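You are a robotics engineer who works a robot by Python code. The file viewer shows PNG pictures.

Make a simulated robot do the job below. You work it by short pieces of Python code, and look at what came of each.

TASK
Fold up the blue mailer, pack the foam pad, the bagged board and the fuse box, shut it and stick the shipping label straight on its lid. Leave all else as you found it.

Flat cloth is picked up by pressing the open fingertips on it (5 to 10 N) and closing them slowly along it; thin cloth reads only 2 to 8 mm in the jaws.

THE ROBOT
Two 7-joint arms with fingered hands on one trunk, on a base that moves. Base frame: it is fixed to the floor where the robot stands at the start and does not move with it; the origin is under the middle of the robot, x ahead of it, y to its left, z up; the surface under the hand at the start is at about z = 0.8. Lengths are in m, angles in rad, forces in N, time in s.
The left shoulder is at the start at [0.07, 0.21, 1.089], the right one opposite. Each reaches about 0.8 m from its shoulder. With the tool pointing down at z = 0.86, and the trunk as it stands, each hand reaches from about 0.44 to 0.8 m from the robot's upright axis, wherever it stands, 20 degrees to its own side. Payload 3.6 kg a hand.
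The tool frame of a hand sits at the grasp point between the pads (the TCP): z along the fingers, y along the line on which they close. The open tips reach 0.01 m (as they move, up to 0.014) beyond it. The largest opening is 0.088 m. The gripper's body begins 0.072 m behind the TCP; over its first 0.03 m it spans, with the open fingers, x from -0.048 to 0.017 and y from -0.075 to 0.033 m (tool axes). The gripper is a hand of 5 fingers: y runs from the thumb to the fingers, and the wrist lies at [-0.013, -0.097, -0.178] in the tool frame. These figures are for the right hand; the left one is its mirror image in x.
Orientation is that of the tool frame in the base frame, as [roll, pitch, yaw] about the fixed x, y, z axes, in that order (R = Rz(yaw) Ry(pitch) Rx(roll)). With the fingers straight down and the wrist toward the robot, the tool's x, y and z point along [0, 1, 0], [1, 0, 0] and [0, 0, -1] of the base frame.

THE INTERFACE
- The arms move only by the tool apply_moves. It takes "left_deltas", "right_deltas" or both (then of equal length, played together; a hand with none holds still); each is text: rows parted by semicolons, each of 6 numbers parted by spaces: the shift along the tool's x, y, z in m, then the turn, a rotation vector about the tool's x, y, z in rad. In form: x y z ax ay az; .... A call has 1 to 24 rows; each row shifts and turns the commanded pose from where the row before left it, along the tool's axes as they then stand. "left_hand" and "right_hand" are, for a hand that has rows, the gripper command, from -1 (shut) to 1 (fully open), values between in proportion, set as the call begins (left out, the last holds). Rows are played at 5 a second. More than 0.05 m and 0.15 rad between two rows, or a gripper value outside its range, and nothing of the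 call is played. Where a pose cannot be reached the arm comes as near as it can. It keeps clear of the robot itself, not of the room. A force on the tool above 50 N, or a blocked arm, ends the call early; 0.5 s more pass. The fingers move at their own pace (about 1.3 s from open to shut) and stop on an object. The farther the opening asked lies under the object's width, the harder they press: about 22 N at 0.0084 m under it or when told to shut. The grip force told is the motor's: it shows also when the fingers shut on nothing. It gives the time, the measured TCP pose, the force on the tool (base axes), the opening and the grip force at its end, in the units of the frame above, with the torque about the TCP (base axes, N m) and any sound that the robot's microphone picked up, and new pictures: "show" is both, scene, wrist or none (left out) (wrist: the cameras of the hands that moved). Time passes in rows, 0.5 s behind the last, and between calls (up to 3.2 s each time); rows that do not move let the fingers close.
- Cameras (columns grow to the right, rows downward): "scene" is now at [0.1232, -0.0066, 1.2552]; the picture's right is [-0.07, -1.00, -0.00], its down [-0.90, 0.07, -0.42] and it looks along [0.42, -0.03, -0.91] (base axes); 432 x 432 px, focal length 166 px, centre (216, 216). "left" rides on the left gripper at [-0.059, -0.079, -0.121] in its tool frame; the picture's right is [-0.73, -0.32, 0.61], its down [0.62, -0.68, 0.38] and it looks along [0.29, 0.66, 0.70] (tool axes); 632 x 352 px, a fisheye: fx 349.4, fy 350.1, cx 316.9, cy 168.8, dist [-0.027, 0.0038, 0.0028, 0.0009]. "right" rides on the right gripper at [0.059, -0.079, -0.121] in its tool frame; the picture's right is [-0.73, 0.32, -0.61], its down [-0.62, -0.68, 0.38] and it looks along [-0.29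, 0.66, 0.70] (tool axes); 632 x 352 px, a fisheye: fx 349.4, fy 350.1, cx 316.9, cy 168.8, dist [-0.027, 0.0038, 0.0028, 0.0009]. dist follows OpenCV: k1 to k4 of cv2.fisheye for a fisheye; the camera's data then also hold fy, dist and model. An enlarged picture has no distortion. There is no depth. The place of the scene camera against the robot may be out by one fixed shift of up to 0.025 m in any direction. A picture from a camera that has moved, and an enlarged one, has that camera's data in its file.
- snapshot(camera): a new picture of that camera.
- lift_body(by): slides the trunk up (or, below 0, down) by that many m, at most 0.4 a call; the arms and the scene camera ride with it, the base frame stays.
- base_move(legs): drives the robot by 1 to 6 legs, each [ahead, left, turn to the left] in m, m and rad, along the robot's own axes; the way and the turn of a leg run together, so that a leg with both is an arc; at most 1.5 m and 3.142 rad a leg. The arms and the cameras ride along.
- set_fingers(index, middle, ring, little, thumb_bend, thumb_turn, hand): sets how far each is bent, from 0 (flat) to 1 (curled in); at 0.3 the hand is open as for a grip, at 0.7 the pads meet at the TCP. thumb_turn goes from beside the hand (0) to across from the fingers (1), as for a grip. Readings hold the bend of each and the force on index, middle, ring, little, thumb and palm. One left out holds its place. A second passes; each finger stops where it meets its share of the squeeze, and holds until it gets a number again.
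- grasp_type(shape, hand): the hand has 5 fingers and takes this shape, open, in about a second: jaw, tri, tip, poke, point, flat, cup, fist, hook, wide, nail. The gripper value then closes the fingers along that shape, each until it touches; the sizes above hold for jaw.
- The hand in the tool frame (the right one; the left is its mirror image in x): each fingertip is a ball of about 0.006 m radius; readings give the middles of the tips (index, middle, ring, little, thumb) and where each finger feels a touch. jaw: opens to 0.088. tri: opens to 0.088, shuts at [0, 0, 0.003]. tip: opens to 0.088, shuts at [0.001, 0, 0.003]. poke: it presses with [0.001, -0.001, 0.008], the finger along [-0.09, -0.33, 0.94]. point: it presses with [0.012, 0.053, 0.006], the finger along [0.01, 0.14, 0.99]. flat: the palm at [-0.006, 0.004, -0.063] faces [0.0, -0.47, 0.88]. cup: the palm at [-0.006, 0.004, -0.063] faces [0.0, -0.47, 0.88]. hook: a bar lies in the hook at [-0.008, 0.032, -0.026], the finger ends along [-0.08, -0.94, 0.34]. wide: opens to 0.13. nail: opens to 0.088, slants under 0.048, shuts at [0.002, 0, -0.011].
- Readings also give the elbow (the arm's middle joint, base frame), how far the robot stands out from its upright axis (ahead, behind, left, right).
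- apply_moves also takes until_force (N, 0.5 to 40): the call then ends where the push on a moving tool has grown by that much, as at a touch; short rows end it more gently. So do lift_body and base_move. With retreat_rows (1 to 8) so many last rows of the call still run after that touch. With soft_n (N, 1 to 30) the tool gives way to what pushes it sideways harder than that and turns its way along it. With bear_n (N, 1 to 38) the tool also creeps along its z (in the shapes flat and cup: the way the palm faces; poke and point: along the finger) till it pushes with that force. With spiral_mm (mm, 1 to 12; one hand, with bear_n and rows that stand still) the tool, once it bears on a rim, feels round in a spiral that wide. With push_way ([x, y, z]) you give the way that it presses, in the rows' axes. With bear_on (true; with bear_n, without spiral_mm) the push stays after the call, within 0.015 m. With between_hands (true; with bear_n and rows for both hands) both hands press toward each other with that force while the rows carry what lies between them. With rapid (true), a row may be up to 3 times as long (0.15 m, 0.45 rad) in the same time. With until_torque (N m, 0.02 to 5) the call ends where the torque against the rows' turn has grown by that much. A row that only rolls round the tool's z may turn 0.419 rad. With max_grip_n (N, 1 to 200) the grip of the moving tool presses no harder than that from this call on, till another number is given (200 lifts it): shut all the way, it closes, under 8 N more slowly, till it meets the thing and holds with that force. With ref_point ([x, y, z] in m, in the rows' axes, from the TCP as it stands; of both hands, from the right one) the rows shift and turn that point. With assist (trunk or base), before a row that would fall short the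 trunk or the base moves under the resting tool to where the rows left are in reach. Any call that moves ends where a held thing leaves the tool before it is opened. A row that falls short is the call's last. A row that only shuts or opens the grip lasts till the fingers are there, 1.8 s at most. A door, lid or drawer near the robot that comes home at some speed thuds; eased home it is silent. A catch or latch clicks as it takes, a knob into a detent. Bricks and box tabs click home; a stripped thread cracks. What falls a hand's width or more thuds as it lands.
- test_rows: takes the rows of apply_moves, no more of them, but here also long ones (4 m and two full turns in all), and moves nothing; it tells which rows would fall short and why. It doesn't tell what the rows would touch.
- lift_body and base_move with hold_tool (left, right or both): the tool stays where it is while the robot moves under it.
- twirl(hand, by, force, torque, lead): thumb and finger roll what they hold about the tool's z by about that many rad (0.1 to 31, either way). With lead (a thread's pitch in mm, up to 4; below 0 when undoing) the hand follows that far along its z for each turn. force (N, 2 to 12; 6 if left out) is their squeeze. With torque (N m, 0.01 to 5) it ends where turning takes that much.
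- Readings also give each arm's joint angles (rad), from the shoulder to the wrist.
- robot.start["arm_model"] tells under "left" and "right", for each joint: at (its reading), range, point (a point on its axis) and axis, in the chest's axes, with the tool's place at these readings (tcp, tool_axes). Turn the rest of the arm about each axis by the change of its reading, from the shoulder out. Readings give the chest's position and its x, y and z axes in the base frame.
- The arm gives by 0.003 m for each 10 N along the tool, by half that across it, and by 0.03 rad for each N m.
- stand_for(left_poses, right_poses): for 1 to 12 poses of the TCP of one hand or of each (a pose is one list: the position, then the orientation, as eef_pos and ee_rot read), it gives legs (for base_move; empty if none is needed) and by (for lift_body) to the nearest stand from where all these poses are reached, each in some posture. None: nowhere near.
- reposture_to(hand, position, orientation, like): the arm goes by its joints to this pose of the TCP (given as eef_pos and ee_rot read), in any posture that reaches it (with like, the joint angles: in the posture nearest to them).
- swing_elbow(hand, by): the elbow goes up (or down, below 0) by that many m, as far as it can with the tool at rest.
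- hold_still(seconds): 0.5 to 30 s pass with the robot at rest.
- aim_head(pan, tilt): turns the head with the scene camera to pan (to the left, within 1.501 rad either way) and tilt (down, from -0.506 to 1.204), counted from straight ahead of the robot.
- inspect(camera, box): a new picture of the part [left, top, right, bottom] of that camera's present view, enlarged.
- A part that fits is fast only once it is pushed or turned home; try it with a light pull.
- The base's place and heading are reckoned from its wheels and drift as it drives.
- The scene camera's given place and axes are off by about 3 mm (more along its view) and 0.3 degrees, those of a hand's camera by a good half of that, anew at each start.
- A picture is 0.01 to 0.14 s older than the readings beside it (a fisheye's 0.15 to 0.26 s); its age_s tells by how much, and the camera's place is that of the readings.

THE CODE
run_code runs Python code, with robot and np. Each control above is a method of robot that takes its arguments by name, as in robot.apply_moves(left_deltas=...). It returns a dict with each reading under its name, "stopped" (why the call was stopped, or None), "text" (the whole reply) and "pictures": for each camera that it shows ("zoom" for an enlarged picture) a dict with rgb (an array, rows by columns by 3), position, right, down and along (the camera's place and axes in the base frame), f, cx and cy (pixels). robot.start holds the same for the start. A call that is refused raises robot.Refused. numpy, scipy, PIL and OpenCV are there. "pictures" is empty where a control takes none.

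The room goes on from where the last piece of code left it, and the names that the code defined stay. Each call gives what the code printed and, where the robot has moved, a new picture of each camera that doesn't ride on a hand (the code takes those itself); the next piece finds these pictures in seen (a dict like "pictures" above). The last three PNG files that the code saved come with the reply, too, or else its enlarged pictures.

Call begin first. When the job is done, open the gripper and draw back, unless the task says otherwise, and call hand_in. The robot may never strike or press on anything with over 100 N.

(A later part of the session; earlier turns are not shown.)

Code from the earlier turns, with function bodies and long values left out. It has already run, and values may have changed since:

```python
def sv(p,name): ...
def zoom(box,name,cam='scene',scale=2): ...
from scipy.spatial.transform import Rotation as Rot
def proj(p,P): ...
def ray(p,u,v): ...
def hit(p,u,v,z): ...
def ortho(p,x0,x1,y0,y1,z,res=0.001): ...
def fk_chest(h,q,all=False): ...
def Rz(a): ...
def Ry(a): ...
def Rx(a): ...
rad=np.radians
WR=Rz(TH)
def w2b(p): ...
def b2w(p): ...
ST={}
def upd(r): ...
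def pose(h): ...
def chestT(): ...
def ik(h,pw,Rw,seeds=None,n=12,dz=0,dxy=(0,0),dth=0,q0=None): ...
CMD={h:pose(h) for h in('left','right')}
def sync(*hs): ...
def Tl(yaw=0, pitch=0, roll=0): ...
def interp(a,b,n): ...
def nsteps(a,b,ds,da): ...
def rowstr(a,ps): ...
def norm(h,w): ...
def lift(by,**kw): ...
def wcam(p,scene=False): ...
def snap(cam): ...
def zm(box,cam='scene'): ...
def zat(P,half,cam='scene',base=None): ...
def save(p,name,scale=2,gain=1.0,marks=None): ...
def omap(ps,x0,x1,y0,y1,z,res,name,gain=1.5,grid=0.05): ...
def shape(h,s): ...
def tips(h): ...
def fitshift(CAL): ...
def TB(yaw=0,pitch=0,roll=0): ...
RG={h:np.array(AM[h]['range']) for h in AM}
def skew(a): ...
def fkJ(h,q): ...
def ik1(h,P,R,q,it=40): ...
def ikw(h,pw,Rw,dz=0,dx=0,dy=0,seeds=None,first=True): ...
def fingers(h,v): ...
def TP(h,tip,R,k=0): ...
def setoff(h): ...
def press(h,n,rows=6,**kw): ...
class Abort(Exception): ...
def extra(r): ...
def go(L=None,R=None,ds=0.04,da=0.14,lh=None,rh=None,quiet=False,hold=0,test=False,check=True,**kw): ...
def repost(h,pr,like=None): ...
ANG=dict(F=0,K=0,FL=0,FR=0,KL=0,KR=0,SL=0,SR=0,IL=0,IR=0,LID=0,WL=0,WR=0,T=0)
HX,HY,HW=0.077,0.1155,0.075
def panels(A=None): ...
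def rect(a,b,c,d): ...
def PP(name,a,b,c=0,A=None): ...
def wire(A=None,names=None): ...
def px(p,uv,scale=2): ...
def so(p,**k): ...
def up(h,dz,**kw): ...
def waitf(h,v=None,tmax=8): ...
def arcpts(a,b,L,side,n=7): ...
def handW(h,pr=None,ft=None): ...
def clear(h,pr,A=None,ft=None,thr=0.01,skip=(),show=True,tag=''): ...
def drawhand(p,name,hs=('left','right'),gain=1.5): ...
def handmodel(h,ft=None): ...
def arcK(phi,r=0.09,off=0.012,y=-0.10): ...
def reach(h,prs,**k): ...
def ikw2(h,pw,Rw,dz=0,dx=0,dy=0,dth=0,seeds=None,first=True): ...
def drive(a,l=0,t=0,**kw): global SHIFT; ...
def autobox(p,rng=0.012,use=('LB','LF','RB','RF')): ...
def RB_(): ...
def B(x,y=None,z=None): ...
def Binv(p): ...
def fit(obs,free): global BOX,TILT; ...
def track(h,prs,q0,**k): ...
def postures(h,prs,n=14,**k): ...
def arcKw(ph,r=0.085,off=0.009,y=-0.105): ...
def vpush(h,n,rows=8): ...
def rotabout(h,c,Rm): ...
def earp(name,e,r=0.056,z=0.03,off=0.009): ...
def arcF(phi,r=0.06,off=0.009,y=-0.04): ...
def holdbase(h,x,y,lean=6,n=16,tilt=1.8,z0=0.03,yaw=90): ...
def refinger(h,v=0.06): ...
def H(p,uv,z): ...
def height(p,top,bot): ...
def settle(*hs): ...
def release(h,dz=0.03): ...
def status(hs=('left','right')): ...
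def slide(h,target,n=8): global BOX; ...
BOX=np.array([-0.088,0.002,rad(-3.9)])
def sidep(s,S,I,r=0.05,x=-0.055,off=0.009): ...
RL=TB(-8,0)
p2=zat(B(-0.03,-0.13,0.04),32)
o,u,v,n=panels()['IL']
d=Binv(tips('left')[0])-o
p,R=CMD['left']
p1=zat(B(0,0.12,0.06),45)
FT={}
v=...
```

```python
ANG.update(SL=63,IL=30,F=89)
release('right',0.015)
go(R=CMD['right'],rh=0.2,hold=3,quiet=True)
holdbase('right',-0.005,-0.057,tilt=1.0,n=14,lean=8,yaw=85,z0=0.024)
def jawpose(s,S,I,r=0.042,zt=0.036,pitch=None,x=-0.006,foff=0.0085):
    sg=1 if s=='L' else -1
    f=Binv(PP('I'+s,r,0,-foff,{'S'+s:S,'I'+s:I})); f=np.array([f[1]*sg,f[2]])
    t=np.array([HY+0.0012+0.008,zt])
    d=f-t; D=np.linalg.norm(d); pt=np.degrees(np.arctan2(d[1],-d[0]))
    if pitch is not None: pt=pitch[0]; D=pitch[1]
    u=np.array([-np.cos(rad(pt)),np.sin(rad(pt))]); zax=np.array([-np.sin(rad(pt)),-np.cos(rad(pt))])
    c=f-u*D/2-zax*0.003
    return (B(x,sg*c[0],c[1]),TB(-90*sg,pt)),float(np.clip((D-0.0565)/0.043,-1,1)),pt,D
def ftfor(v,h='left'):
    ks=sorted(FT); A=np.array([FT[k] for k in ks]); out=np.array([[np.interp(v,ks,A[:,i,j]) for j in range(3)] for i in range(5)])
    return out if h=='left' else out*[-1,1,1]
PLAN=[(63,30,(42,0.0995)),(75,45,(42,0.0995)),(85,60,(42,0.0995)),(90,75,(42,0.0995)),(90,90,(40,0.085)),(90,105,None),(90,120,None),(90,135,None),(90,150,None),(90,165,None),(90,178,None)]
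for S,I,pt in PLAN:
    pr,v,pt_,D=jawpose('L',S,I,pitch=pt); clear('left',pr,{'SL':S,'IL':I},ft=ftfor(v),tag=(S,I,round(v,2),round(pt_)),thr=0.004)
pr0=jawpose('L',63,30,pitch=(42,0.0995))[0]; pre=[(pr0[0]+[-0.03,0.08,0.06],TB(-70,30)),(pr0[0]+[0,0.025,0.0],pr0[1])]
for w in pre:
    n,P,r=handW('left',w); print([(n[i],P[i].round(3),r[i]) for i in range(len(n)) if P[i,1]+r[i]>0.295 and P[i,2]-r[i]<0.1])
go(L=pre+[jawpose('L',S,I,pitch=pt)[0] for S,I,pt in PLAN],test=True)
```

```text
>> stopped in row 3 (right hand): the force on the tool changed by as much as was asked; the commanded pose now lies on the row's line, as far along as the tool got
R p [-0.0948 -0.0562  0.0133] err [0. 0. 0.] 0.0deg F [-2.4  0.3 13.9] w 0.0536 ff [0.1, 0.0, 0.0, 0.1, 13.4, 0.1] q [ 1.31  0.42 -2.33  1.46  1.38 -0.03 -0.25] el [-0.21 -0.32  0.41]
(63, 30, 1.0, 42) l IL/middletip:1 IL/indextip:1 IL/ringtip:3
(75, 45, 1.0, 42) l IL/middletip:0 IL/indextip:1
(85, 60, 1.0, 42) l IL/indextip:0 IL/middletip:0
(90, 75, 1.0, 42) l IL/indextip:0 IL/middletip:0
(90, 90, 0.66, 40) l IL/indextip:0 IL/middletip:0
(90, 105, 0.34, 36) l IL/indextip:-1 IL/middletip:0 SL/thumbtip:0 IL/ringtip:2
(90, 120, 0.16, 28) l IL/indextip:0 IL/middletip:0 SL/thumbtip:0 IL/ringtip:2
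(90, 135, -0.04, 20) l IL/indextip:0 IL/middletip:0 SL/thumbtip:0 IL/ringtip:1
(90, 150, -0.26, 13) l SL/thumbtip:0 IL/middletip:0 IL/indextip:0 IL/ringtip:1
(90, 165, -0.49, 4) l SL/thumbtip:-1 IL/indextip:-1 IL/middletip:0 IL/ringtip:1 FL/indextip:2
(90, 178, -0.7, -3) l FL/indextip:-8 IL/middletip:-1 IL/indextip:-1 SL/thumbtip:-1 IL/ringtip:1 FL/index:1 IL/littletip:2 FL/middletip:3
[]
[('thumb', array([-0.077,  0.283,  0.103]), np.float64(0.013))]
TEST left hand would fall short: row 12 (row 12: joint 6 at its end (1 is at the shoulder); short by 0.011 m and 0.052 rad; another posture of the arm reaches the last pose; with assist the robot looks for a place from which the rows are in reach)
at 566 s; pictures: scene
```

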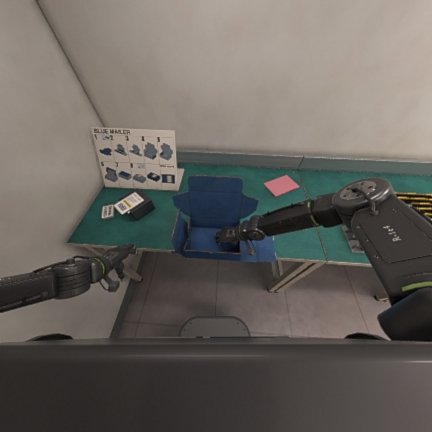

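```python
prs=[pre[1]]+[jawpose('L',S,I,pitch=pt)[0] for S,I,pt in PLAN]
for dx in(0.06,0.12,0.18):
    for dz in(0,-0.08,-0.16):
        qs=None
        for s in([1.3,0.8,-2.0,1.6,1.5,-0.8,-0.5],[1.2,0.7,-2.0,1.2,-0.5,0.9,1.2]):
            qs=track('left',prs,s,dx=dx,dz=dz)
            if qs is not None:
                m=np.minimum(qs-RG['left'][:,0],RG['left'][:,1]-qs).min(0); print(dx,dz,round(m.min(),2),m.argmin()+1,qs[0].round(2),qs[-1].round(2))
```

```text
0.06 0 0.05 5 [ 0.71  0.85 -1.37  1.    2.81 -1.36 -2.23] [ 1.31  0.64 -2.18  1.59  2.04 -0.4  -1.16]
0.06 0 0.07 6 [ 0.87  0.86 -1.7   1.   -0.11  1.34  0.8 ] [ 1.46  0.52 -2.45  1.59 -0.56  0.26  1.59]
0.06 -0.08 0.05 5 [ 0.78  1.05 -1.34  1.34  2.81 -1.26 -2.07] [ 1.43  0.78 -2.08  1.81  1.84 -0.55 -0.9 ]
0.06 -0.08 0.05 3 [ 1.05  1.06 -1.74  1.34 -0.12  1.23  0.93] [ 1.72  0.58 -2.52  1.81 -0.66  0.28  1.8 ]
0.06 -0.16 0.06 5 [ 0.86  1.19 -1.27  1.56  2.8  -1.22 -1.89] [ 1.45  0.89 -1.84  1.96  1.77 -0.78 -0.76]
0.06 -0.16 0.07 3 [ 1.25  1.19 -1.79  1.56 -0.13  1.18  1.1 ] [ 1.93  0.65 -2.49  1.96 -0.78  0.39  2.01]
0.12 0 0.05 5 [ 0.57  1.02 -1.33  1.28  2.81 -1.24 -2.28] [ 1.42  0.63 -2.42  1.81  1.76 -0.17 -0.82]
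0.12 0 0.05 3 [ 0.83  1.02 -1.73  1.28 -0.1   1.21  0.72] [ 1.48  0.58 -2.52  1.81 -1.14  0.1   2.14]
0.12 -0.08 0.06 5 [ 0.61  1.2  -1.26  1.58  2.81 -1.16 -2.12] [ 1.34  0.89 -2.03  2.03  1.49 -0.56 -0.62]
0.12 -0.08 0.05 3 [ 1.02  1.21 -1.8   1.58 -0.12  1.13  0.86] [ 1.7   0.68 -2.51  2.03 -1.41  0.21  2.48]
0.12 -0.16 0.06 5 [ 0.61  1.34 -1.09  1.79  2.8  -1.14 -1.93] [ 1.21  1.01 -1.62  2.19  1.52 -0.87 -0.57]
0.12 -0.16 0.05 3 [ 1.23  1.36 -1.82  1.79 -0.17  1.1   1.05] [ 1.94  0.76 -2.5   2.19 -1.27  0.34  2.46]
0.18 0 0.06 5 [ 0.39  1.14 -1.25  1.49  2.81 -1.15 -2.35] [ 1.24  0.8  -2.25  1.99  1.03 -0.32 -0.26]
0.18 0 0.06 3 [ 0.78  1.15 -1.79  1.49 -0.08  1.12  0.61] [ 1.41  0.67 -2.5   1.99  0.61 -0.17  0.29]
0.18 -0.08 0.06 5 [ 0.34  1.33 -1.1   1.77  2.8  -1.09 -2.2 ] [ 1.02  1.02 -1.75  2.22  1.18 -0.71 -0.46]
0.18 -0.08 0.09 3 [ 0.96  1.35 -1.83  1.77 -0.14  1.05  0.78] [ 1.47  0.9  -2.28  2.22 -2.02  0.43  2.91]
0.18 -0.16 0.05 5 [-0.08  1.47 -0.52  1.98  2.81 -1.08 -2.03] [ 0.64  1.05 -1.08  2.4   1.29 -1.1  -0.48]
0.18 -0.16 0.05 3 [ 1.2   1.51 -1.87  1.98 -0.21  1.05  1.  ] [ 1.91  0.85 -2.52  2.4  -1.82  0.36  2.95]
at 566 s; pictures: none, as the robot has not moved
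```

```python
release('right',0.015)
go(L=([-0.12,0.32,0.18],TB(-70,25)))
drive(0.12,hold_tool='both'); lift(-0.04,hold_tool='both')
holdbase('right',-0.005,-0.057,tilt=-1.5,n=14,lean=8,yaw=85,z0=0.024)
status(['left'])
pre=[(pr0[0]+[-0.01,0.08,0.06],TB(-85,35)),(pr0[0]+[0,0.025,0.0],pr0[1])]
ok=go(L=pre+[jawpose('L',S,I,pitch=pt)[0] for S,I,pt in PLAN],test=True)
p1=zat(B(0,0.1,0.06),50); save(p1,'a.png',gain=1.6,marks=wire())
```

```text
L p [-0.121   0.3185  0.1798] err [-1.  -1.5 -0.2] 0.3deg F [-0.5  0.5 -0.8] w 0.0819 ff [0.0, 0.0, 0.0, 0.0, 0.1, 0.0] q [ 0.04  1.03 -0.16  1.54  2.12 -1.22 -1.51] el [-0.45  0.47  0.35]
robot [-0.4313 -0.0023  0.    ] -0.002
  >> stopped in row 2 (right hand): the force on the tool changed by as much as was asked; the commanded pose now lies on the row's line, as far along as the tool got
R p [-0.0923 -0.0569  0.013 ] err [0. 0. 0.] 0.0deg F [ 1.4 -2.5 14.3] w 0.0528 ff [13.8, 0.0, 0.1, 0.1, 0.2, 0.0] q [ 0.87  0.79 -1.77  1.98  0.61 -0.55  0.06] el [-0.18 -0.41  0.32]
L p [-0.1216  0.3177  0.1808] err [-0.5 -1.9 -0.9] 0.2deg F [-0.9  1.2  0. ] w 0.0819 ff [0.0, 0.1, 0.0, 0.1, 0.0, 0.1] q [-0.8   1.07  0.53  1.97  2.22 -1.15 -1.53] el [-0.44  0.49  0.36]
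TEST every row is in reach
at 583 s; pictures: scene, a.png
```

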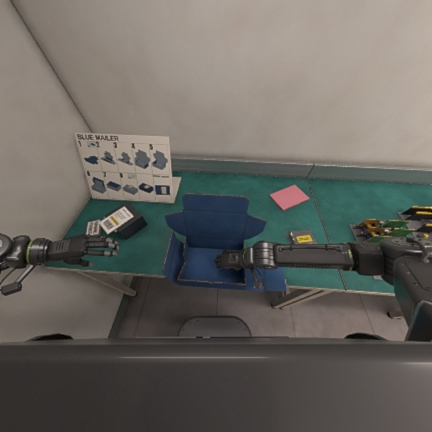

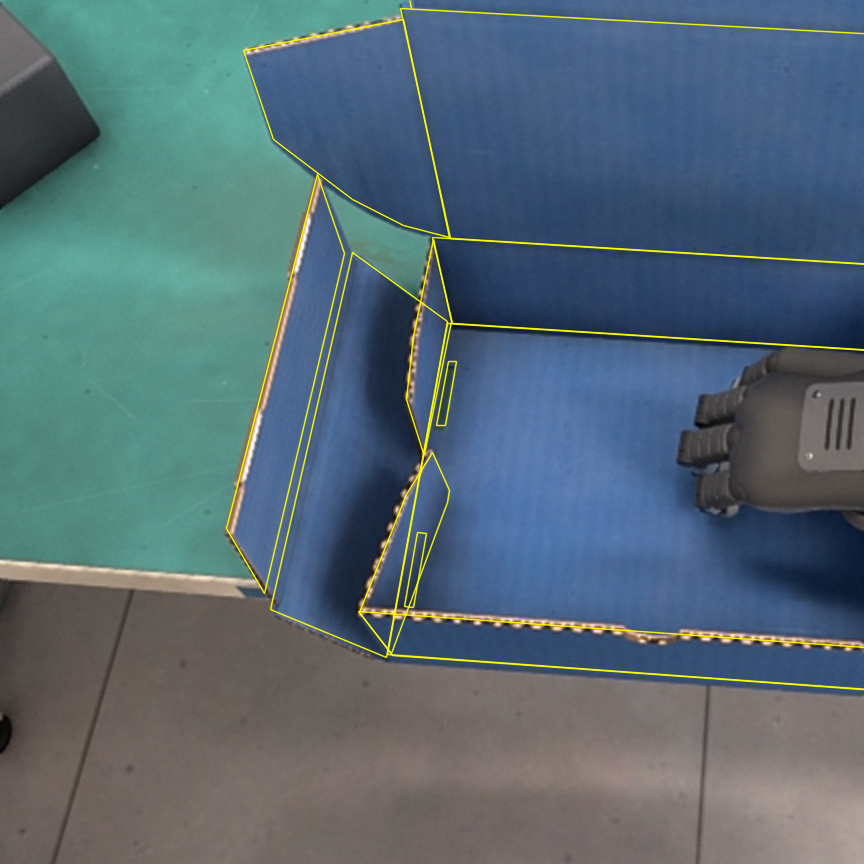

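```python
sync('right'); go(R=rotabout('right',tips('right')[0],Rx(rad(1.4))),hold=1,quiet=True); vpush('right',15)
sync('left'); go(L=pre,ds=0.025,hold=1)
def runjaw(s,plan,**k):
    h='left' if s=='L' else 'right'; a=h[0].upper()
    for S,I,pt in plan:
        pr,v,pt_,D=jawpose(s,S,I,pitch=pt,**k)
        go(**{a:pr,a.lower()+'h':v},ds=0.006,da=0.04,hold=1,quiet=True)
        T=Binv(tips(h)); print(S,I,'v %.2f'%v,'mid',T[1,1:],'th',T[4,1:],'ff',ST[h+'_finger forces'],'F',(WR.T@ST[h+'_wrist_force']).round(1))
runjaw('L',PLAN[:5])
p1=zat(B(0,0.1,0.06),45); save(p1,'a.png',gain=1.6,marks=wire({'SL':90,'IL':90}))
save(snap('left'),'b.png',gain=1.4); status()
```

```text
R p [-0.0921 -0.0576  0.0126] err [0. 0. 0.] 0.0deg F [-1.1 -0.  16. ] w 0.0557 ff [8.8, 0.0, 0.1, 0.0, 6.2, 0.1] q [ 0.87  0.79 -1.77  1.98  0.61 -0.53  0.05] el [-0.19 -0.41  0.32]
L p [-0.0773  0.2207  0.0876] err [-0.6 -0.2  1.4] 0.3deg F [-0.1 -0.7 -0.2] w 0.0819 ff [0.0, 0.1, 0.0, 0.1, 0.1, 0.0] q [ 0.12  0.94 -0.54  1.46  2.38 -1.35 -1.92] el [-0.31  0.45  0.28]
63 30 v 1.00 mid [0.1586 0.1193] th [0.2358 0.0531] ff [0.1, 0.1, 0.0, 0.1, 0.1, 0.0] F [ 0.5 -0.1 -0.7]
75 45 v 1.00 mid [0.1208 0.1216] th [0.1979 0.0552] ff [0.1, 0.4, 0.0, 0.0, 0.0, 0.0] F [ 0.4  0.8 -0.7]
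85 60 v 1.00 mid [0.0913 0.1123] th [0.1674 0.0468] ff [0.1, 2.1, 0.1, 0.0, 0.0, 0.0] F [-0.6  2.2  1. ]
90 75 v 1.00 mid [0.0711 0.103 ] th [0.1491 0.0361] ff [0.0, 1.9, 0.0, 0.0, 0.1, 0.0] F [-0.5  1.5  1.1]
90 90 v 0.66 mid [0.0678 0.0897] th [0.1276 0.0392] ff [1.8, 0.2, 0.0, 0.0, 0.0, 0.1] F [-1.5 -1.4  1.5]
L p [-0.084   0.1037  0.0655] err [-1.   0.8  0.9] 0.2deg F [-1.5 -1.4  1.5] w 0.0762 ff [1.8, 0.2, 0.0, 0.0, 0.0, 0.1] q [ 0.16  0.78 -0.7   1.61  2.2  -1.07 -1.79] el [-0.3   0.41  0.25]
R p [-0.0911 -0.058   0.0132] err [ 1.  -0.4  0.6] 0.1deg F [-0.1  2.7 14.3] w 0.048 ff [4.4, 0.0, 0.0, 0.1, 9.7, 0.0] q [ 0.87  0.79 -1.77  1.98  0.61 -0.54  0.06] el [-0.18 -0.41  0.32]
at 596 s; pictures: scene, a.png, b.png
```

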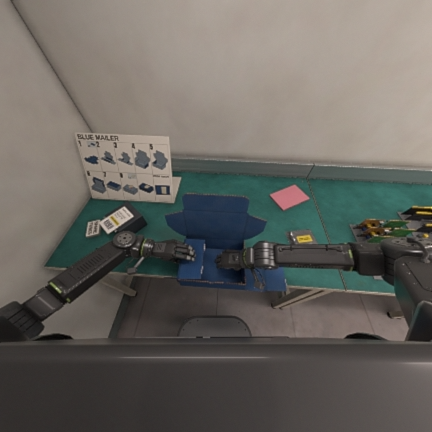

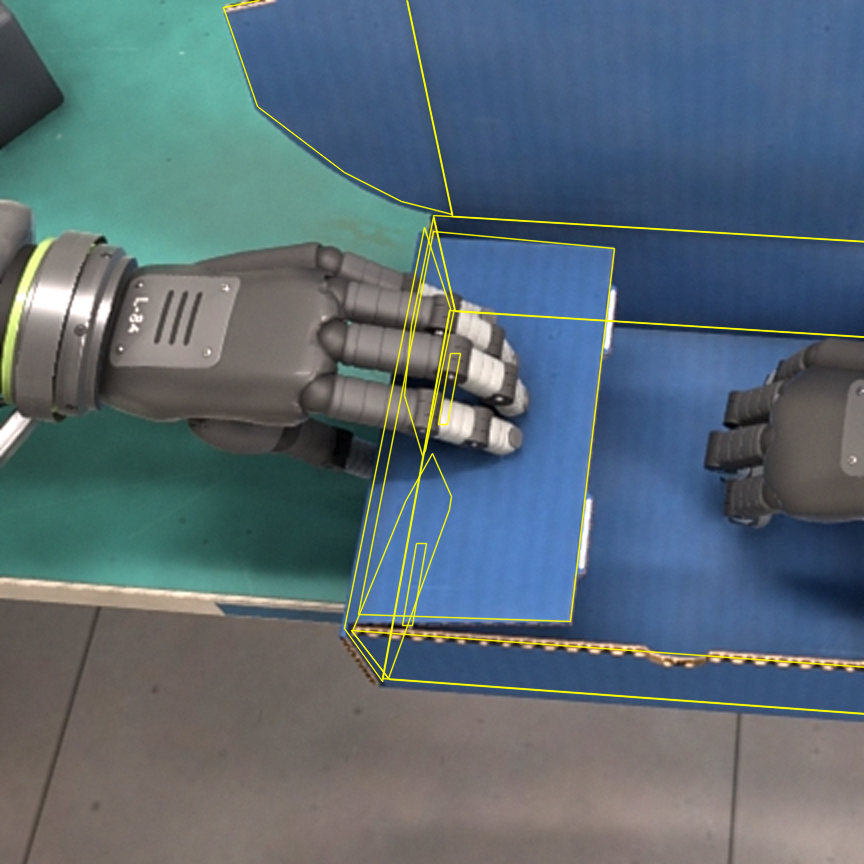

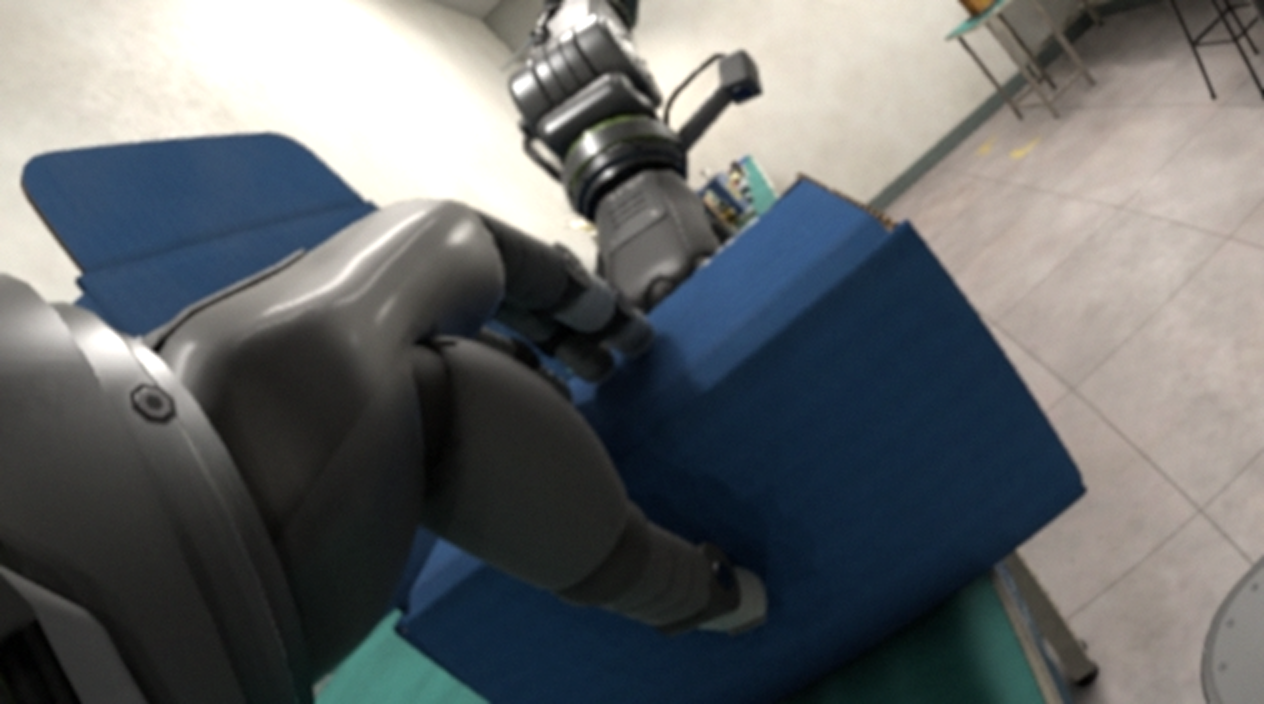

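```python
runjaw('L',[(90,98,None),(90,108,None),(90,120,None),(90,132,None),(90,143,None),(90,153,None)])
p1=zat(B(0,0.1,0.05),40); save(p1,'a.png',gain=1.7,marks=wire({'SL':90,'IL':153},names=['IL','SL']))
save(snap('right'),'b.png',gain=1.6); status()
```

```text
90 98 v 0.41 mid [0.0642 0.0877] th [0.1258 0.0374] ff [2.2, 0.1, 0.1, 0.0, 0.1, 0.0] F [-0.7  1.7  2.1]
  >> stopped in row 4 (left hand): the held thing left the tool; the commanded pose is now the measured one
Traceback (most recent call last):
  File "code88", line 2, in <module>
    runjaw('L',[(90,98,None),(90,108,None),(90,120,None),(90,132,None),(90,143,None),(90,153,None)])
    ~~~~~~^^^^^^^^^^^^^^^^^^^^^^^^^^^^^^^^^^^^^^^^^^^^^^^^^^^^^^^^^^^^^^^^^^^^^^^^^^^^^^^^^^^^^^^^^^
  File "code87", line 8, in runjaw
    go(**{a:pr,a.lower()+'h':v},ds=0.006,da=0.04,hold=1,quiet=True)
    ~~^^^^^^^^^^^^^^^^^^^^^^^^^^^^^^^^^^^^^^^^^^^^^^^^^^^^^^^^^^^^^
  File "code20", line 32, in go
    raise Abort('stopped')
Abort: stopped
at 598 s; pictures: scene
```

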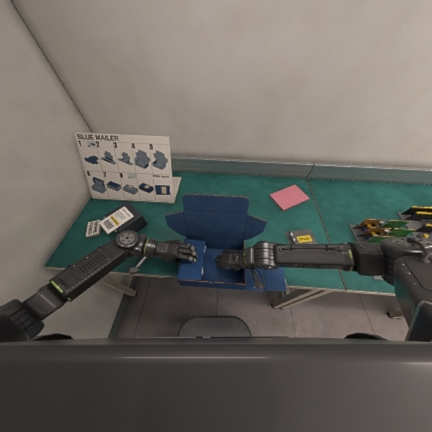

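```python
status(); print(Binv(tips('left')))
p1=zat(B(0,0.1,0.05),40); save(p1,'a.png',gain=1.7,marks=wire({'SL':90,'IL':108},names=['IL','SL']))
```

```text
L p [-0.0839  0.0993  0.0605] err [0. 0. 0.] 0.0deg F [0.1 1.5 1.5] w 0.0752 ff [1.7, 0.0, 0.0, 0.0, 0.1, 0.1] q [ 0.18  0.78 -0.72  1.64  2.13 -1.02 -1.73] el [-0.3   0.41  0.25]
R p [-0.0911 -0.058   0.0132] err [ 1.  -0.4  0.6] 0.1deg F [-1.   3.8 14.2] w 0.048 ff [4.5, 0.0, 0.1, 0.0, 9.6, 0.0] q [ 0.87  0.79 -1.77  1.98  0.61 -0.54  0.06] el [-0.18 -0.41  0.32]
[[-0.0121  0.0655  0.0806]
 [ 0.0024  0.0621  0.0826]
 [ 0.016   0.0684  0.084 ]
 [ 0.0292  0.0759  0.0932]
 [-0.0071  0.1263  0.0356]]
at 600 s; pictures: a.png
```

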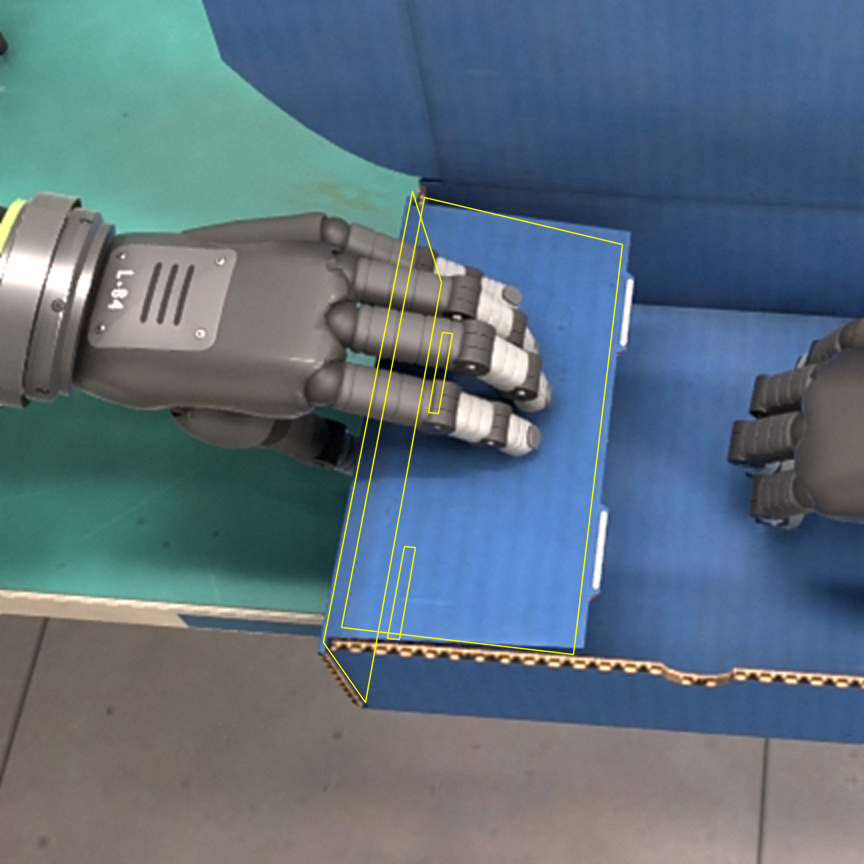

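```python
def runjaw(s,plan,dy=0.0,**k):
    h='left' if s=='L' else 'right'; a=h[0].upper(); sg=1 if s=='L' else -1
    for S,I,pt in plan:
        pr,v,pt_,D=jawpose(s,S,I,pitch=pt,**k); pr=(pr[0]-Rz(BOX[2])@[0,sg*dy,0],pr[1])
        for t in range(3):
            try:
                go(**{a:pr,a.lower()+'h':v},ds=0.006,da=0.04,hold=2,quiet=True); break
            except Abort:
                if 'held thing' not in (ST['stopped'] or ''): raise
        T=Binv(tips(h)); print(S,I,'v %.2f'%v,'w',ST[h+'_grip_width'],'idx',T[0,1:],'mid',T[1,1:],'th',T[4,1:],'ff',ST[h+'_finger forces'],'F',(WR.T@ST[h+'_wrist_force']).round(1))
runjaw('L',[(90,110,None),(90,120,None),(90,132,None)],dy=0.002)
p1=zat(B(0,0.1,0.05),40); save(p1,'a.png',gain=1.7,marks=wire({'SL':90,'IL':132},names=['IL','SL']))
```

```text
90 110 v 0.28 w 0.0752 idx [0.0613 0.0766] mid [0.0577 0.0784] th [0.1244 0.035 ] ff [1.7, 0.0, 0.0, 0.0, 0.6, 0.0] F [-0.3  1.   2.4]
  >> stopped in row 5 (left hand): the held thing left the tool; the commanded pose is now the measured one
90 120 v 0.16 w 0.0751 idx [0.0594 0.0696] mid [0.0557 0.0711] th [0.1251 0.0349] ff [1.3, 0.0, 0.1, 0.1, 0.1, 0.1] F [-0.4  0.6  1.5]
  >> stopped in row 3 (left hand): the held thing left the tool; the commanded pose is now the measured one
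90 132 v 0.00 w 0.075 idx [0.0614 0.0605] mid [0.0575 0.0616] th [0.1302 0.0325] ff [1.4, 0.0, 0.1, 0.1, 0.0, 0.0] F [0.3 0.4 2.5]
at 607 s; pictures: scene, a.png
```

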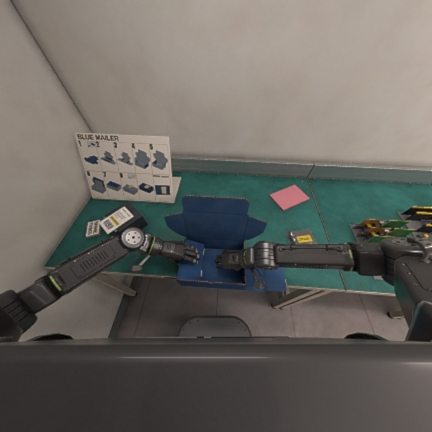

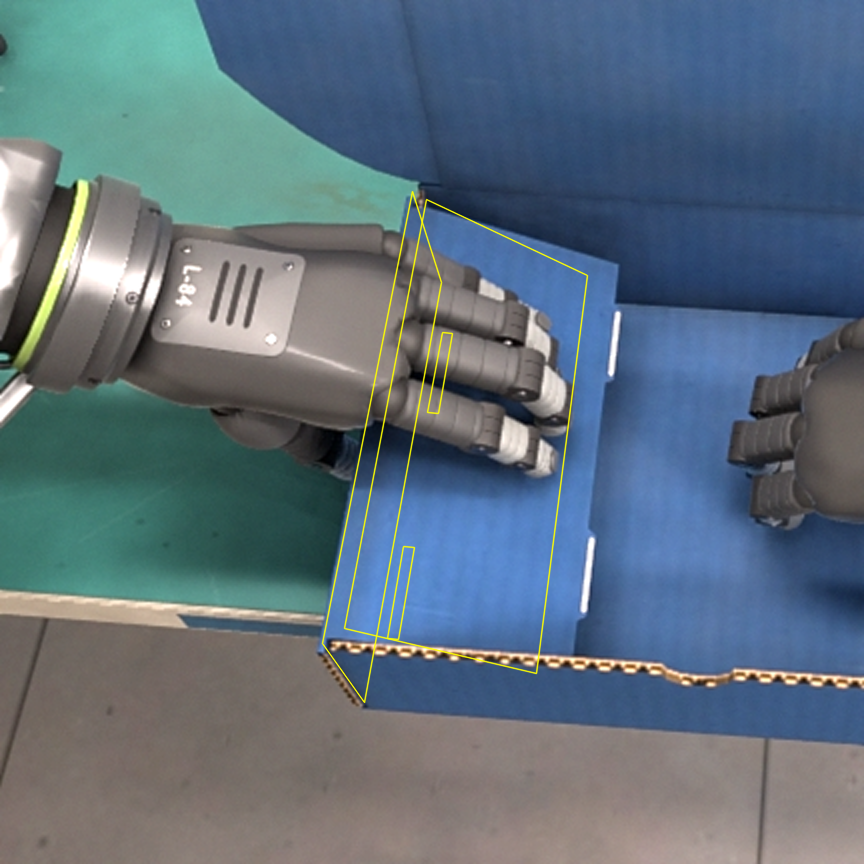

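```python
print(ST['left_gripper_force'],ST['left_bend'],ST['left_fingertips'])
def still(h,n,**kw):
    r=upd(robot.apply_moves(**{h+'_deltas':'; '.join(['0 0 0 0 0 0']*n)},**kw)); extra(r); return r
still('left',5,left_hand=-1,max_grip_n=9); status(['left']); print(ST['left_gripper_force'],Binv(tips('left')))
p1=zat(B(0,0.1,0.05),40); save(p1,'a.png',gain=1.7,marks=wire({'SL':90,'IL':132},names=['IL','SL']))
```

```text
4.7 [0.39, 0.36, 0.41, 0.41, 0.36, 0.99] [[-0.0055, 0.0391, 0.0041], [0.009, 0.0431, 0.0045], [0.0226, 0.0389, -0.0003], [0.0358, 0.0384, -0.0122], [-0.0002, -0.0352, 0.0038]]
L p [-0.0823  0.0991  0.0487] err [ 1.   1.6 -0.7] 0.3deg F [-0.6  0.   1.1] w 0.075 ff [1.6, 0.0, 0.0, 0.1, 0.0, 0.0] q [ 0.27  0.83 -0.85  1.77  1.83 -0.9  -1.44] el [-0.28  0.42  0.26]
4.8 [[-0.0107  0.0615  0.0598]
 [ 0.0038  0.0576  0.0609]
 [ 0.0174  0.0633  0.0638]
 [ 0.0306  0.0683  0.0746]
 [-0.0053  0.1303  0.0318]]
at 616 s; pictures: scene, a.png
```

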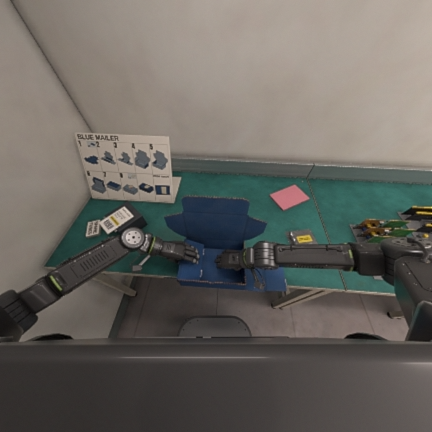

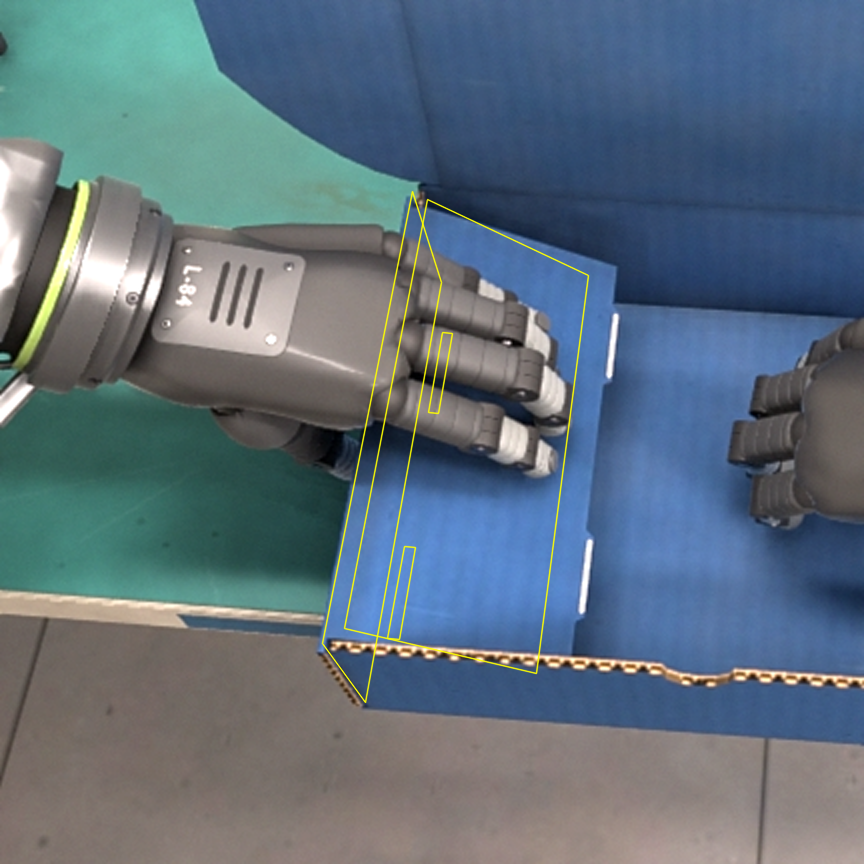

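```python
sync('left'); p,R=CMD['left']
go(L=(p+Rz(BOX[2])@[0,-0.0055,0.004],R),ds=0.003,hold=1,max_grip_n=200) if False else None
try: go(L=(p+Rz(BOX[2])@[0,-0.0055,0.004],R),ds=0.003,hold=1,max_grip_n=200)
except Abort: print(ST['stopped'])
def setf(h,**k):
    r=upd(robot.set_fingers(hand=h,**k)); extra(r); T=Binv(tips(h)); print(ST[h+'_bend'],'idx',T[0,1:],'mid',T[1,1:],'th',T[4,1:],'ff',ST[h+'_finger forces'],'F',(WR.T@ST[h+'_wrist_force']).round(1))
setf('left',index=0.5,middle=0.5,ring=0.5,little=0.45)
upd(robot.hold_still(seconds=1)); print(ST['left_bend'],ST['left_fingertips'],ST['left_finger forces'])
p1=zat(B(0,0.1,0.05),40); save(p1,'a.png',gain=1.7,marks=wire({'SL':90,'IL':132},names=['IL','SL']))
```

```text
L p [-0.0833  0.0938  0.0529] err [-0.6  0.2  0.2] 0.1deg F [ 0.7 -0.9  1.1] w 0.0748 ff [0.6, 0.0, 0.0, 0.0, 0.0, 0.0] q [ 0.28  0.83 -0.86  1.78  1.82 -0.9  -1.41] el [-0.28  0.42  0.26]
[0.49, 0.53, 0.5, 0.46, 0.36, 0.99] idx [0.0651 0.0602] mid [0.0696 0.0575] th [0.1251 0.0354] ff [0.0, 2.4, 0.0, 0.0, 0.9, 0.0] F [ 0.8 -1.1  1.4]
[0.49, 0.54, 0.5, 0.46, 0.36, 0.99] [[-0.0056, 0.0291, 0.0035], [0.0094, 0.0237, 0.0036], [0.0233, 0.0288, -0.0003], [0.0356, 0.0342, -0.0094], [0.0012, -0.0358, 0.0035]] [0.0, 2.2, 0.1, 0.0, 0.6, 0.0]
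at 622 s; pictures: scene, a.png
```

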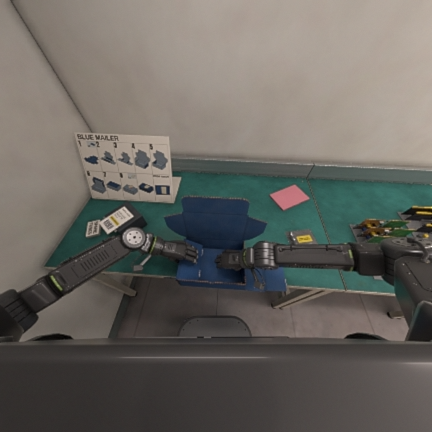

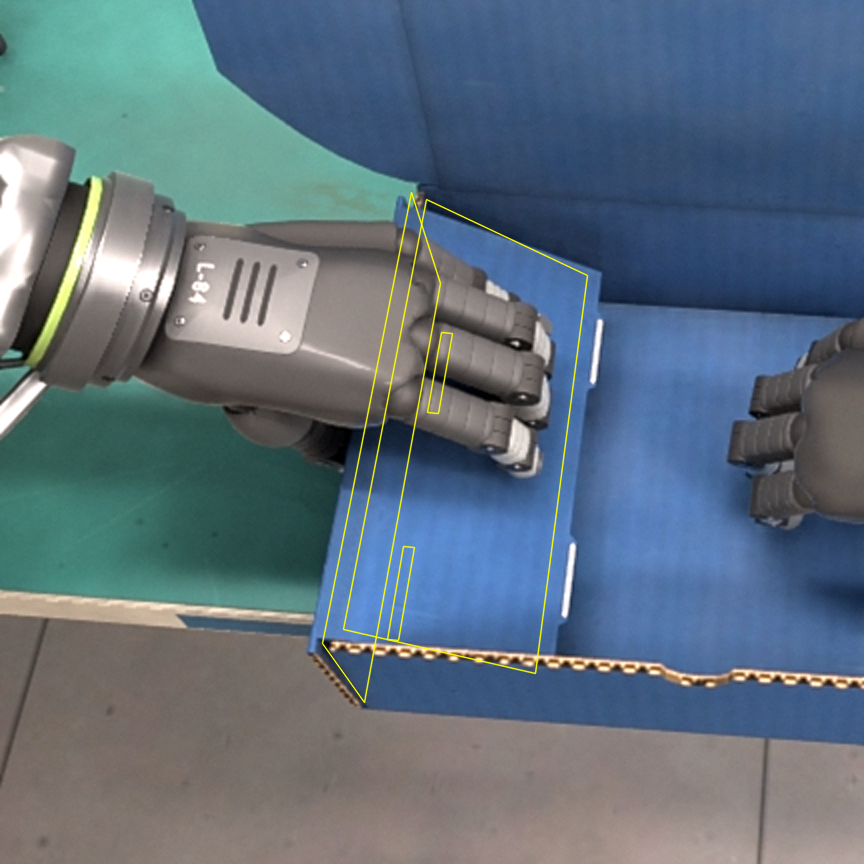

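```python
def pivot(h,dpitch,dy=0,dz=0):
    sg=1 if h=='left' else -1
    ax=Rz(BOX[2])@np.array([1.,0,0]); Rm=Rot.from_rotvec(ax*rad(-dpitch)*sg).as_matrix()
    p,R=rotabout(h,tips(h)[4],Rm); p=p+Rz(BOX[2])@[0,-sg*dy,dz]
    for t in range(3):
        try: go(**{h[0].upper():(p,R)},ds=0.004,da=0.03,hold=1,quiet=True); break
        except Abort:
            if 'held thing' not in (ST['stopped'] or ''): raise
    T=Binv(tips(h)); print('pitch',round(np.degrees(np.arccos(-CMD[h][1][2,2])),1),'idx',T[0,1:],'mid',T[1,1:],'th',T[4,1:],'ff',ST[h+'_finger forces'],'F',(WR.T@ST[h+'_wrist_force']).round(1))
pivot('left',-8,dy=0.001)
setf('left',index=0.58,middle=0.58,ring=0.58,little=0.5)
pivot('left',-7)
setf('left',index=0.66,middle=0.66,ring=0.66,little=0.55)
p1=zat(B(0,0.1,0.05),40); save(p1,'a.png',gain=1.7,marks=wire({'SL':90,'IL':155},names=['IL','SL']))
```

```text
pitch 14.4 idx [0.0616 0.0512] mid [0.0608 0.0517] th [0.1245 0.0353] ff [1.2, 0.1, 0.0, 0.0, 0.7, 0.0] F [-1.6 -0.2  0.6]
[0.57, 0.6, 0.57, 0.41, 0.37, 0.99] idx [0.0706 0.0492] mid [0.0739 0.0486] th [0.1243 0.0352] ff [0.0, 2.5, 0.1, 0.0, 1.4, 0.0] F [-0.5 -1.3  1. ]
pitch 7.4 idx [0.0721 0.0439] mid [0.0681 0.0426] th [0.1252 0.0351] ff [1.8, 0.1, 0.0, 0.0, 0.6, 0.0] F [ 0.9 -0.4  2.5]
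[0.66, 0.67, 0.66, 0.43, 0.37, 0.99] idx [0.076  0.0425] mid [0.0779 0.0422] th [0.1238 0.0359] ff [0.1, 2.7, 0.0, 0.0, 1.2, 0.1] F [ 0.3 -1.6  0.3]
at 627 s; pictures: scene, a.png
```

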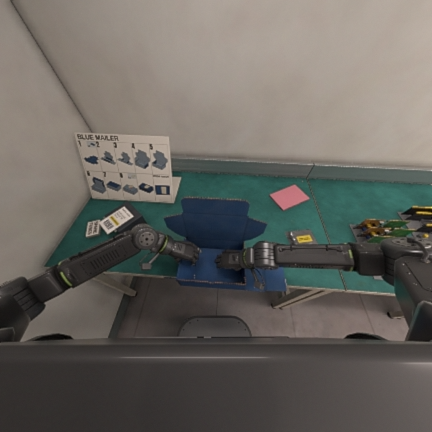

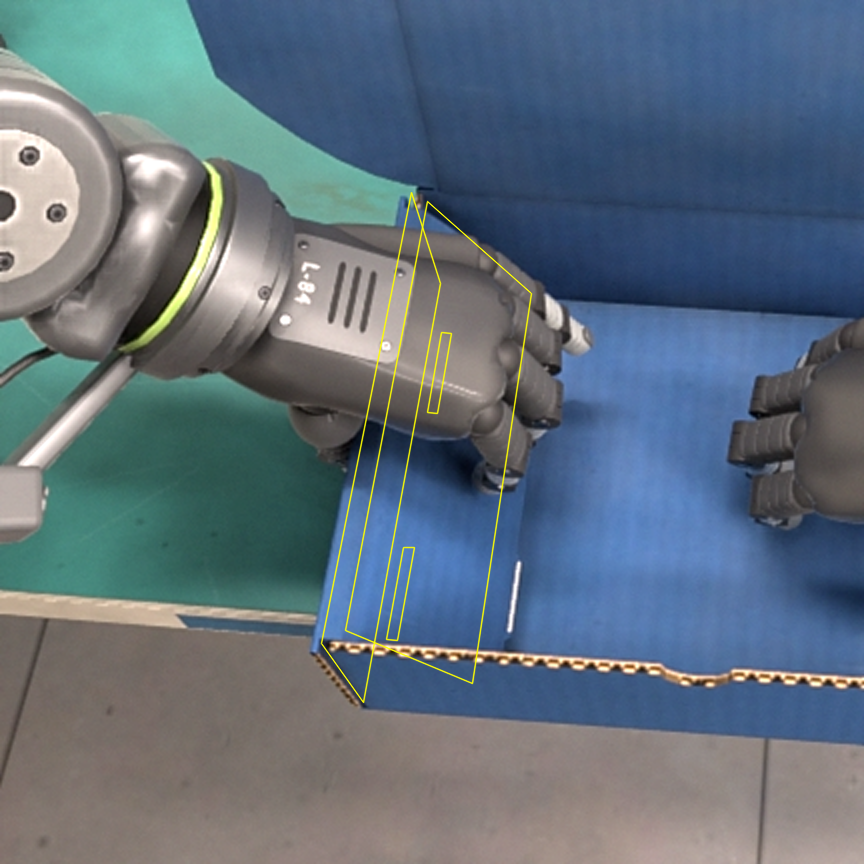

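```python
setf('left',index=0.71,middle=0.71,ring=0.71,little=0.62)
pivot('left',-3,dy=-0.005)
setf('left',thumb_bend=0.45); print(ST['left_fingertips'])
p1=zat(B(0,0.1,0.05),40); save(p1,'a.png',gain=1.7,marks=wire({'SL':90,'IL':165},names=['IL','SL']))
```

```text
[0.72, 0.73, 0.71, 0.48, 0.36, 0.99] idx [0.0868 0.0431] mid [0.0879 0.0432] th [0.1234 0.0358] ff [1.7, 1.6, 0.0, 0.1, 1.0, 0.0] F [-0.5 -3.   0.8]
  >> stopped in row 3 (left hand): the held thing left the tool; the commanded pose is now the measured one
pitch 4.4 idx [0.0878 0.0399] mid [0.0857 0.0378] th [0.129  0.0346] ff [0.9, 0.0, 1.1, 0.0, 0.0, 0.1] F [-0.3 -2.4  1.2]
[0.69, 0.66, 0.71, 0.62, 0.54, 1.0] idx [0.0867 0.0393] mid [0.0851 0.0378] th [0.1275 0.0359] ff [0.4, 0.0, 1.4, 0.0, 0.0, 0.0] F [-0.3 -2.   1.1]
[[-0.0053, 0.0073, 0.0029], [0.0109, 0.0088, 0.0044], [0.0223, 0.0046, -0.0017], [0.0359, 0.0172, -0.0117], [0.0001, -0.0336, 0.0032]]
at 632 s; pictures: scene, a.png
```

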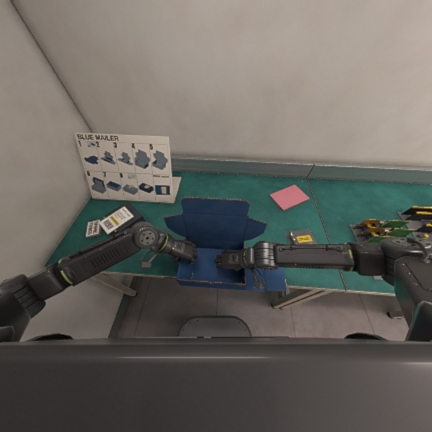

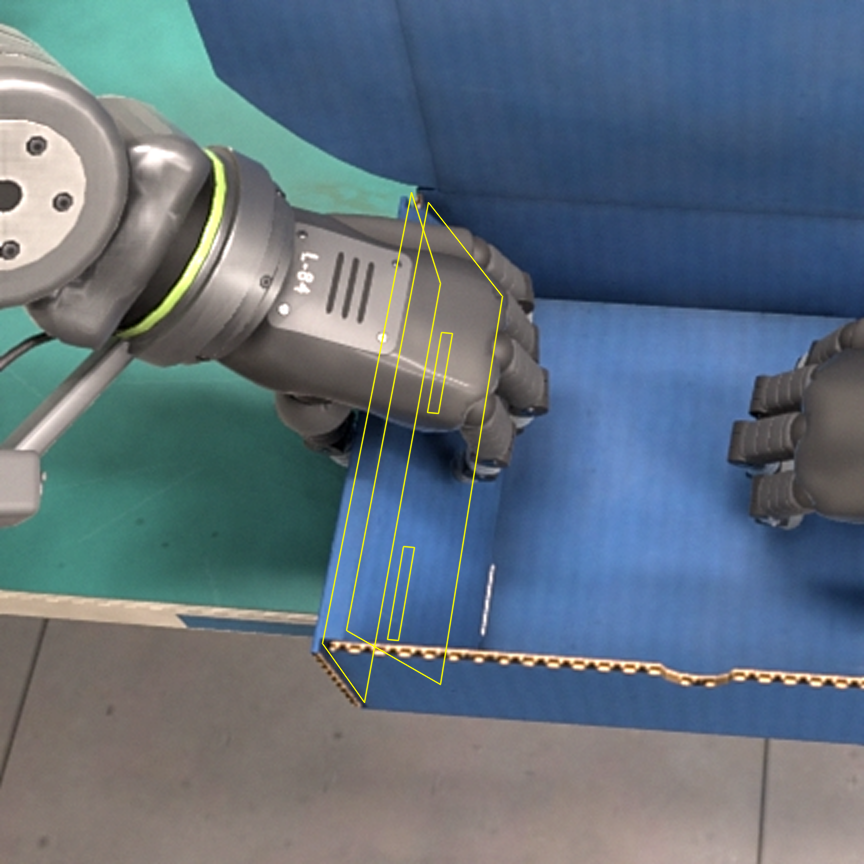

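```python
still('left',1,max_grip_n=8)
setf('left',thumb_bend=0.62); print(ST['left_fingertips'])
pivot('left',0,dy=-0.005)
setf('left',thumb_bend=0.7,index=0.72,middle=0.72,ring=0.72); print(ST['left_fingertips'])
status()
p1=zat(B(0,0.1,0.05),40); save(p1,'a.png',gain=1.7,marks=wire({'SL':90,'IL':170},names=['IL','SL']))
```

```text
[0.71, 0.7, 0.71, 0.62, 0.53, 1.0] idx [0.0897 0.0404] mid [0.0895 0.0405] th [0.1222 0.0375] ff [1.2, 0.8, 0.1, 0.0, 4.2, 0.0] F [0.5 1.5 1.1]
[[-0.005, 0.0047, 0.0032], [0.0093, 0.0049, 0.0031], [0.0236, 0.0028, -0.0003], [0.0359, 0.0172, -0.0117], [-0.0004, -0.028, 0.0036]]
pitch 4.4 idx [0.0928 0.039 ] mid [0.0923 0.0403] th [0.1226 0.037 ] ff [3.1, 2.0, 0.6, 0.0, 2.7, 0.0] F [ 1.4 -3.5  0.7]
[0.71, 0.71, 0.71, 0.62, 0.57, 1.0] idx [0.092  0.0405] mid [0.0922 0.0402] th [0.1224 0.0359] ff [2.5, 2.6, 2.7, 0.1, 3.9, 0.0] F [ 2.5 -5.4  0.7]
[[-0.0047, 0.0052, 0.0017], [0.0073, 0.005, 0.002], [0.0217, 0.0023, -0.0008], [0.0344, 0.0174, -0.0111], [0.0002, -0.0255, 0.004]]
L p [-0.0824  0.0972  0.0418] err [-0.  -1.6 -0.3] 0.2deg F [ 2.5 -5.4  0.7] w 0.0158 ff [2.5, 2.6, 2.7, 0.1, 3.9, 0.0] q [ 0.42  0.83 -1.    1.9   1.37 -0.95 -0.97] el [-0.26  0.42  0.27]
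R p [-0.0927 -0.0573  0.0133] err [-0.5  0.3  0.7] 0.1deg F [-0.6  3.  14.2] w 0.0483 ff [3.9, 0.1, 0.1, 0.0, 10.6, 0.1] q [ 0.87  0.79 -1.76  1.98  0.61 -0.55  0.06] el [-0.18 -0.41  0.32]
at 635 s; pictures: scene, a.png
```

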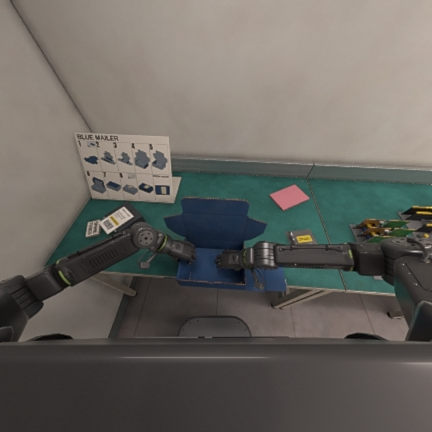

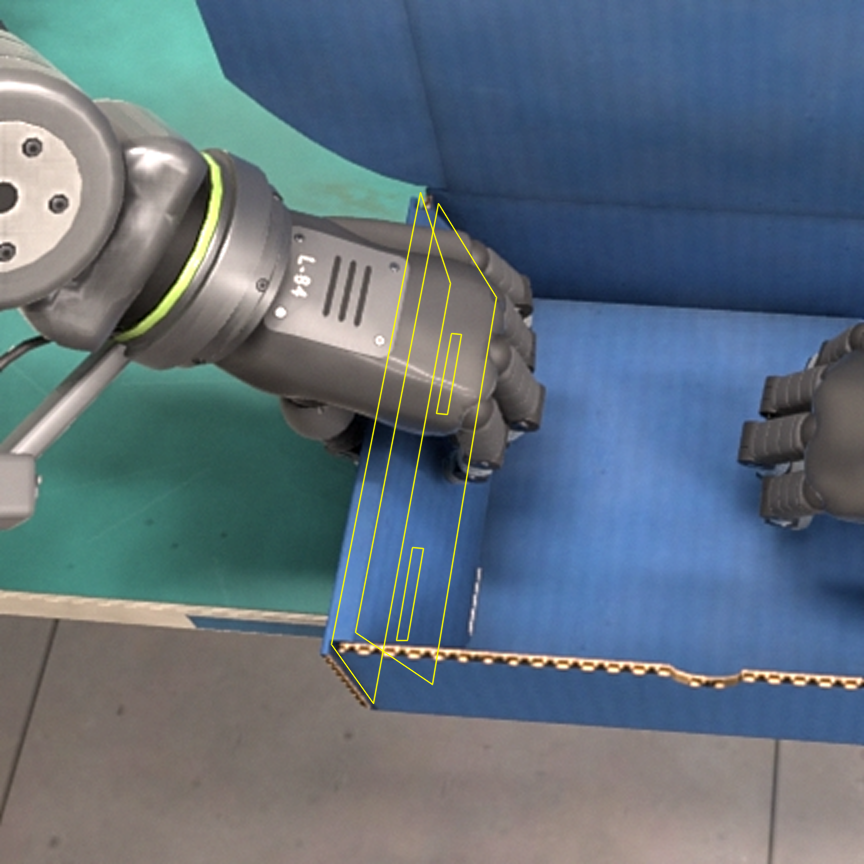

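```python
r=still('left',10,left_hand=-1,max_grip_n=22,soft_n=3); sync('left'); status(); print(ST['left_gripper_force'],ST['left_fingertips'],Binv(tips('left')))
p1=zat(B(0,0.1,0.05),40); save(p1,'a.png',gain=1.7,marks=wire({'SL':90,'IL':180},names=['IL','SL']))
```

```text
L p [-0.0815  0.0999  0.0421] err [0. 0. 0.] 0.0deg F [2.2 3.  1.8] w 0.0073 ff [11.4, 6.5, 3.6, 0.4, 23.9, 0.1] q [ 0.42  0.83 -1.    1.9   1.38 -0.95 -0.98] el [-0.26  0.42  0.27]
R p [-0.0925 -0.0566  0.0124] err [-0.4  1.1 -0.2] 0.1deg F [-0.7  3.2 14.8] w 0.0483 ff [4.8, 0.0, 0.1, 0.0, 9.5, 0.0] q [ 0.87  0.79 -1.76  1.98  0.61 -0.55  0.06] el [-0.18 -0.41  0.32]
22.0 [[-0.0042, 0.0057, 0.0031], [0.0073, 0.0072, 0.0022], [0.0232, 0.0063, 0.0001], [0.0353, 0.005, -0.0097], [0.0002, -0.0218, 0.0029]] [[-0.0086  0.0941  0.0394]
 [ 0.0029  0.0927  0.0405]
 [ 0.0188  0.0937  0.0425]
 [ 0.0309  0.0957  0.0522]
 [-0.0041  0.1216  0.0375]]
at 637 s; pictures: scene, a.png
```

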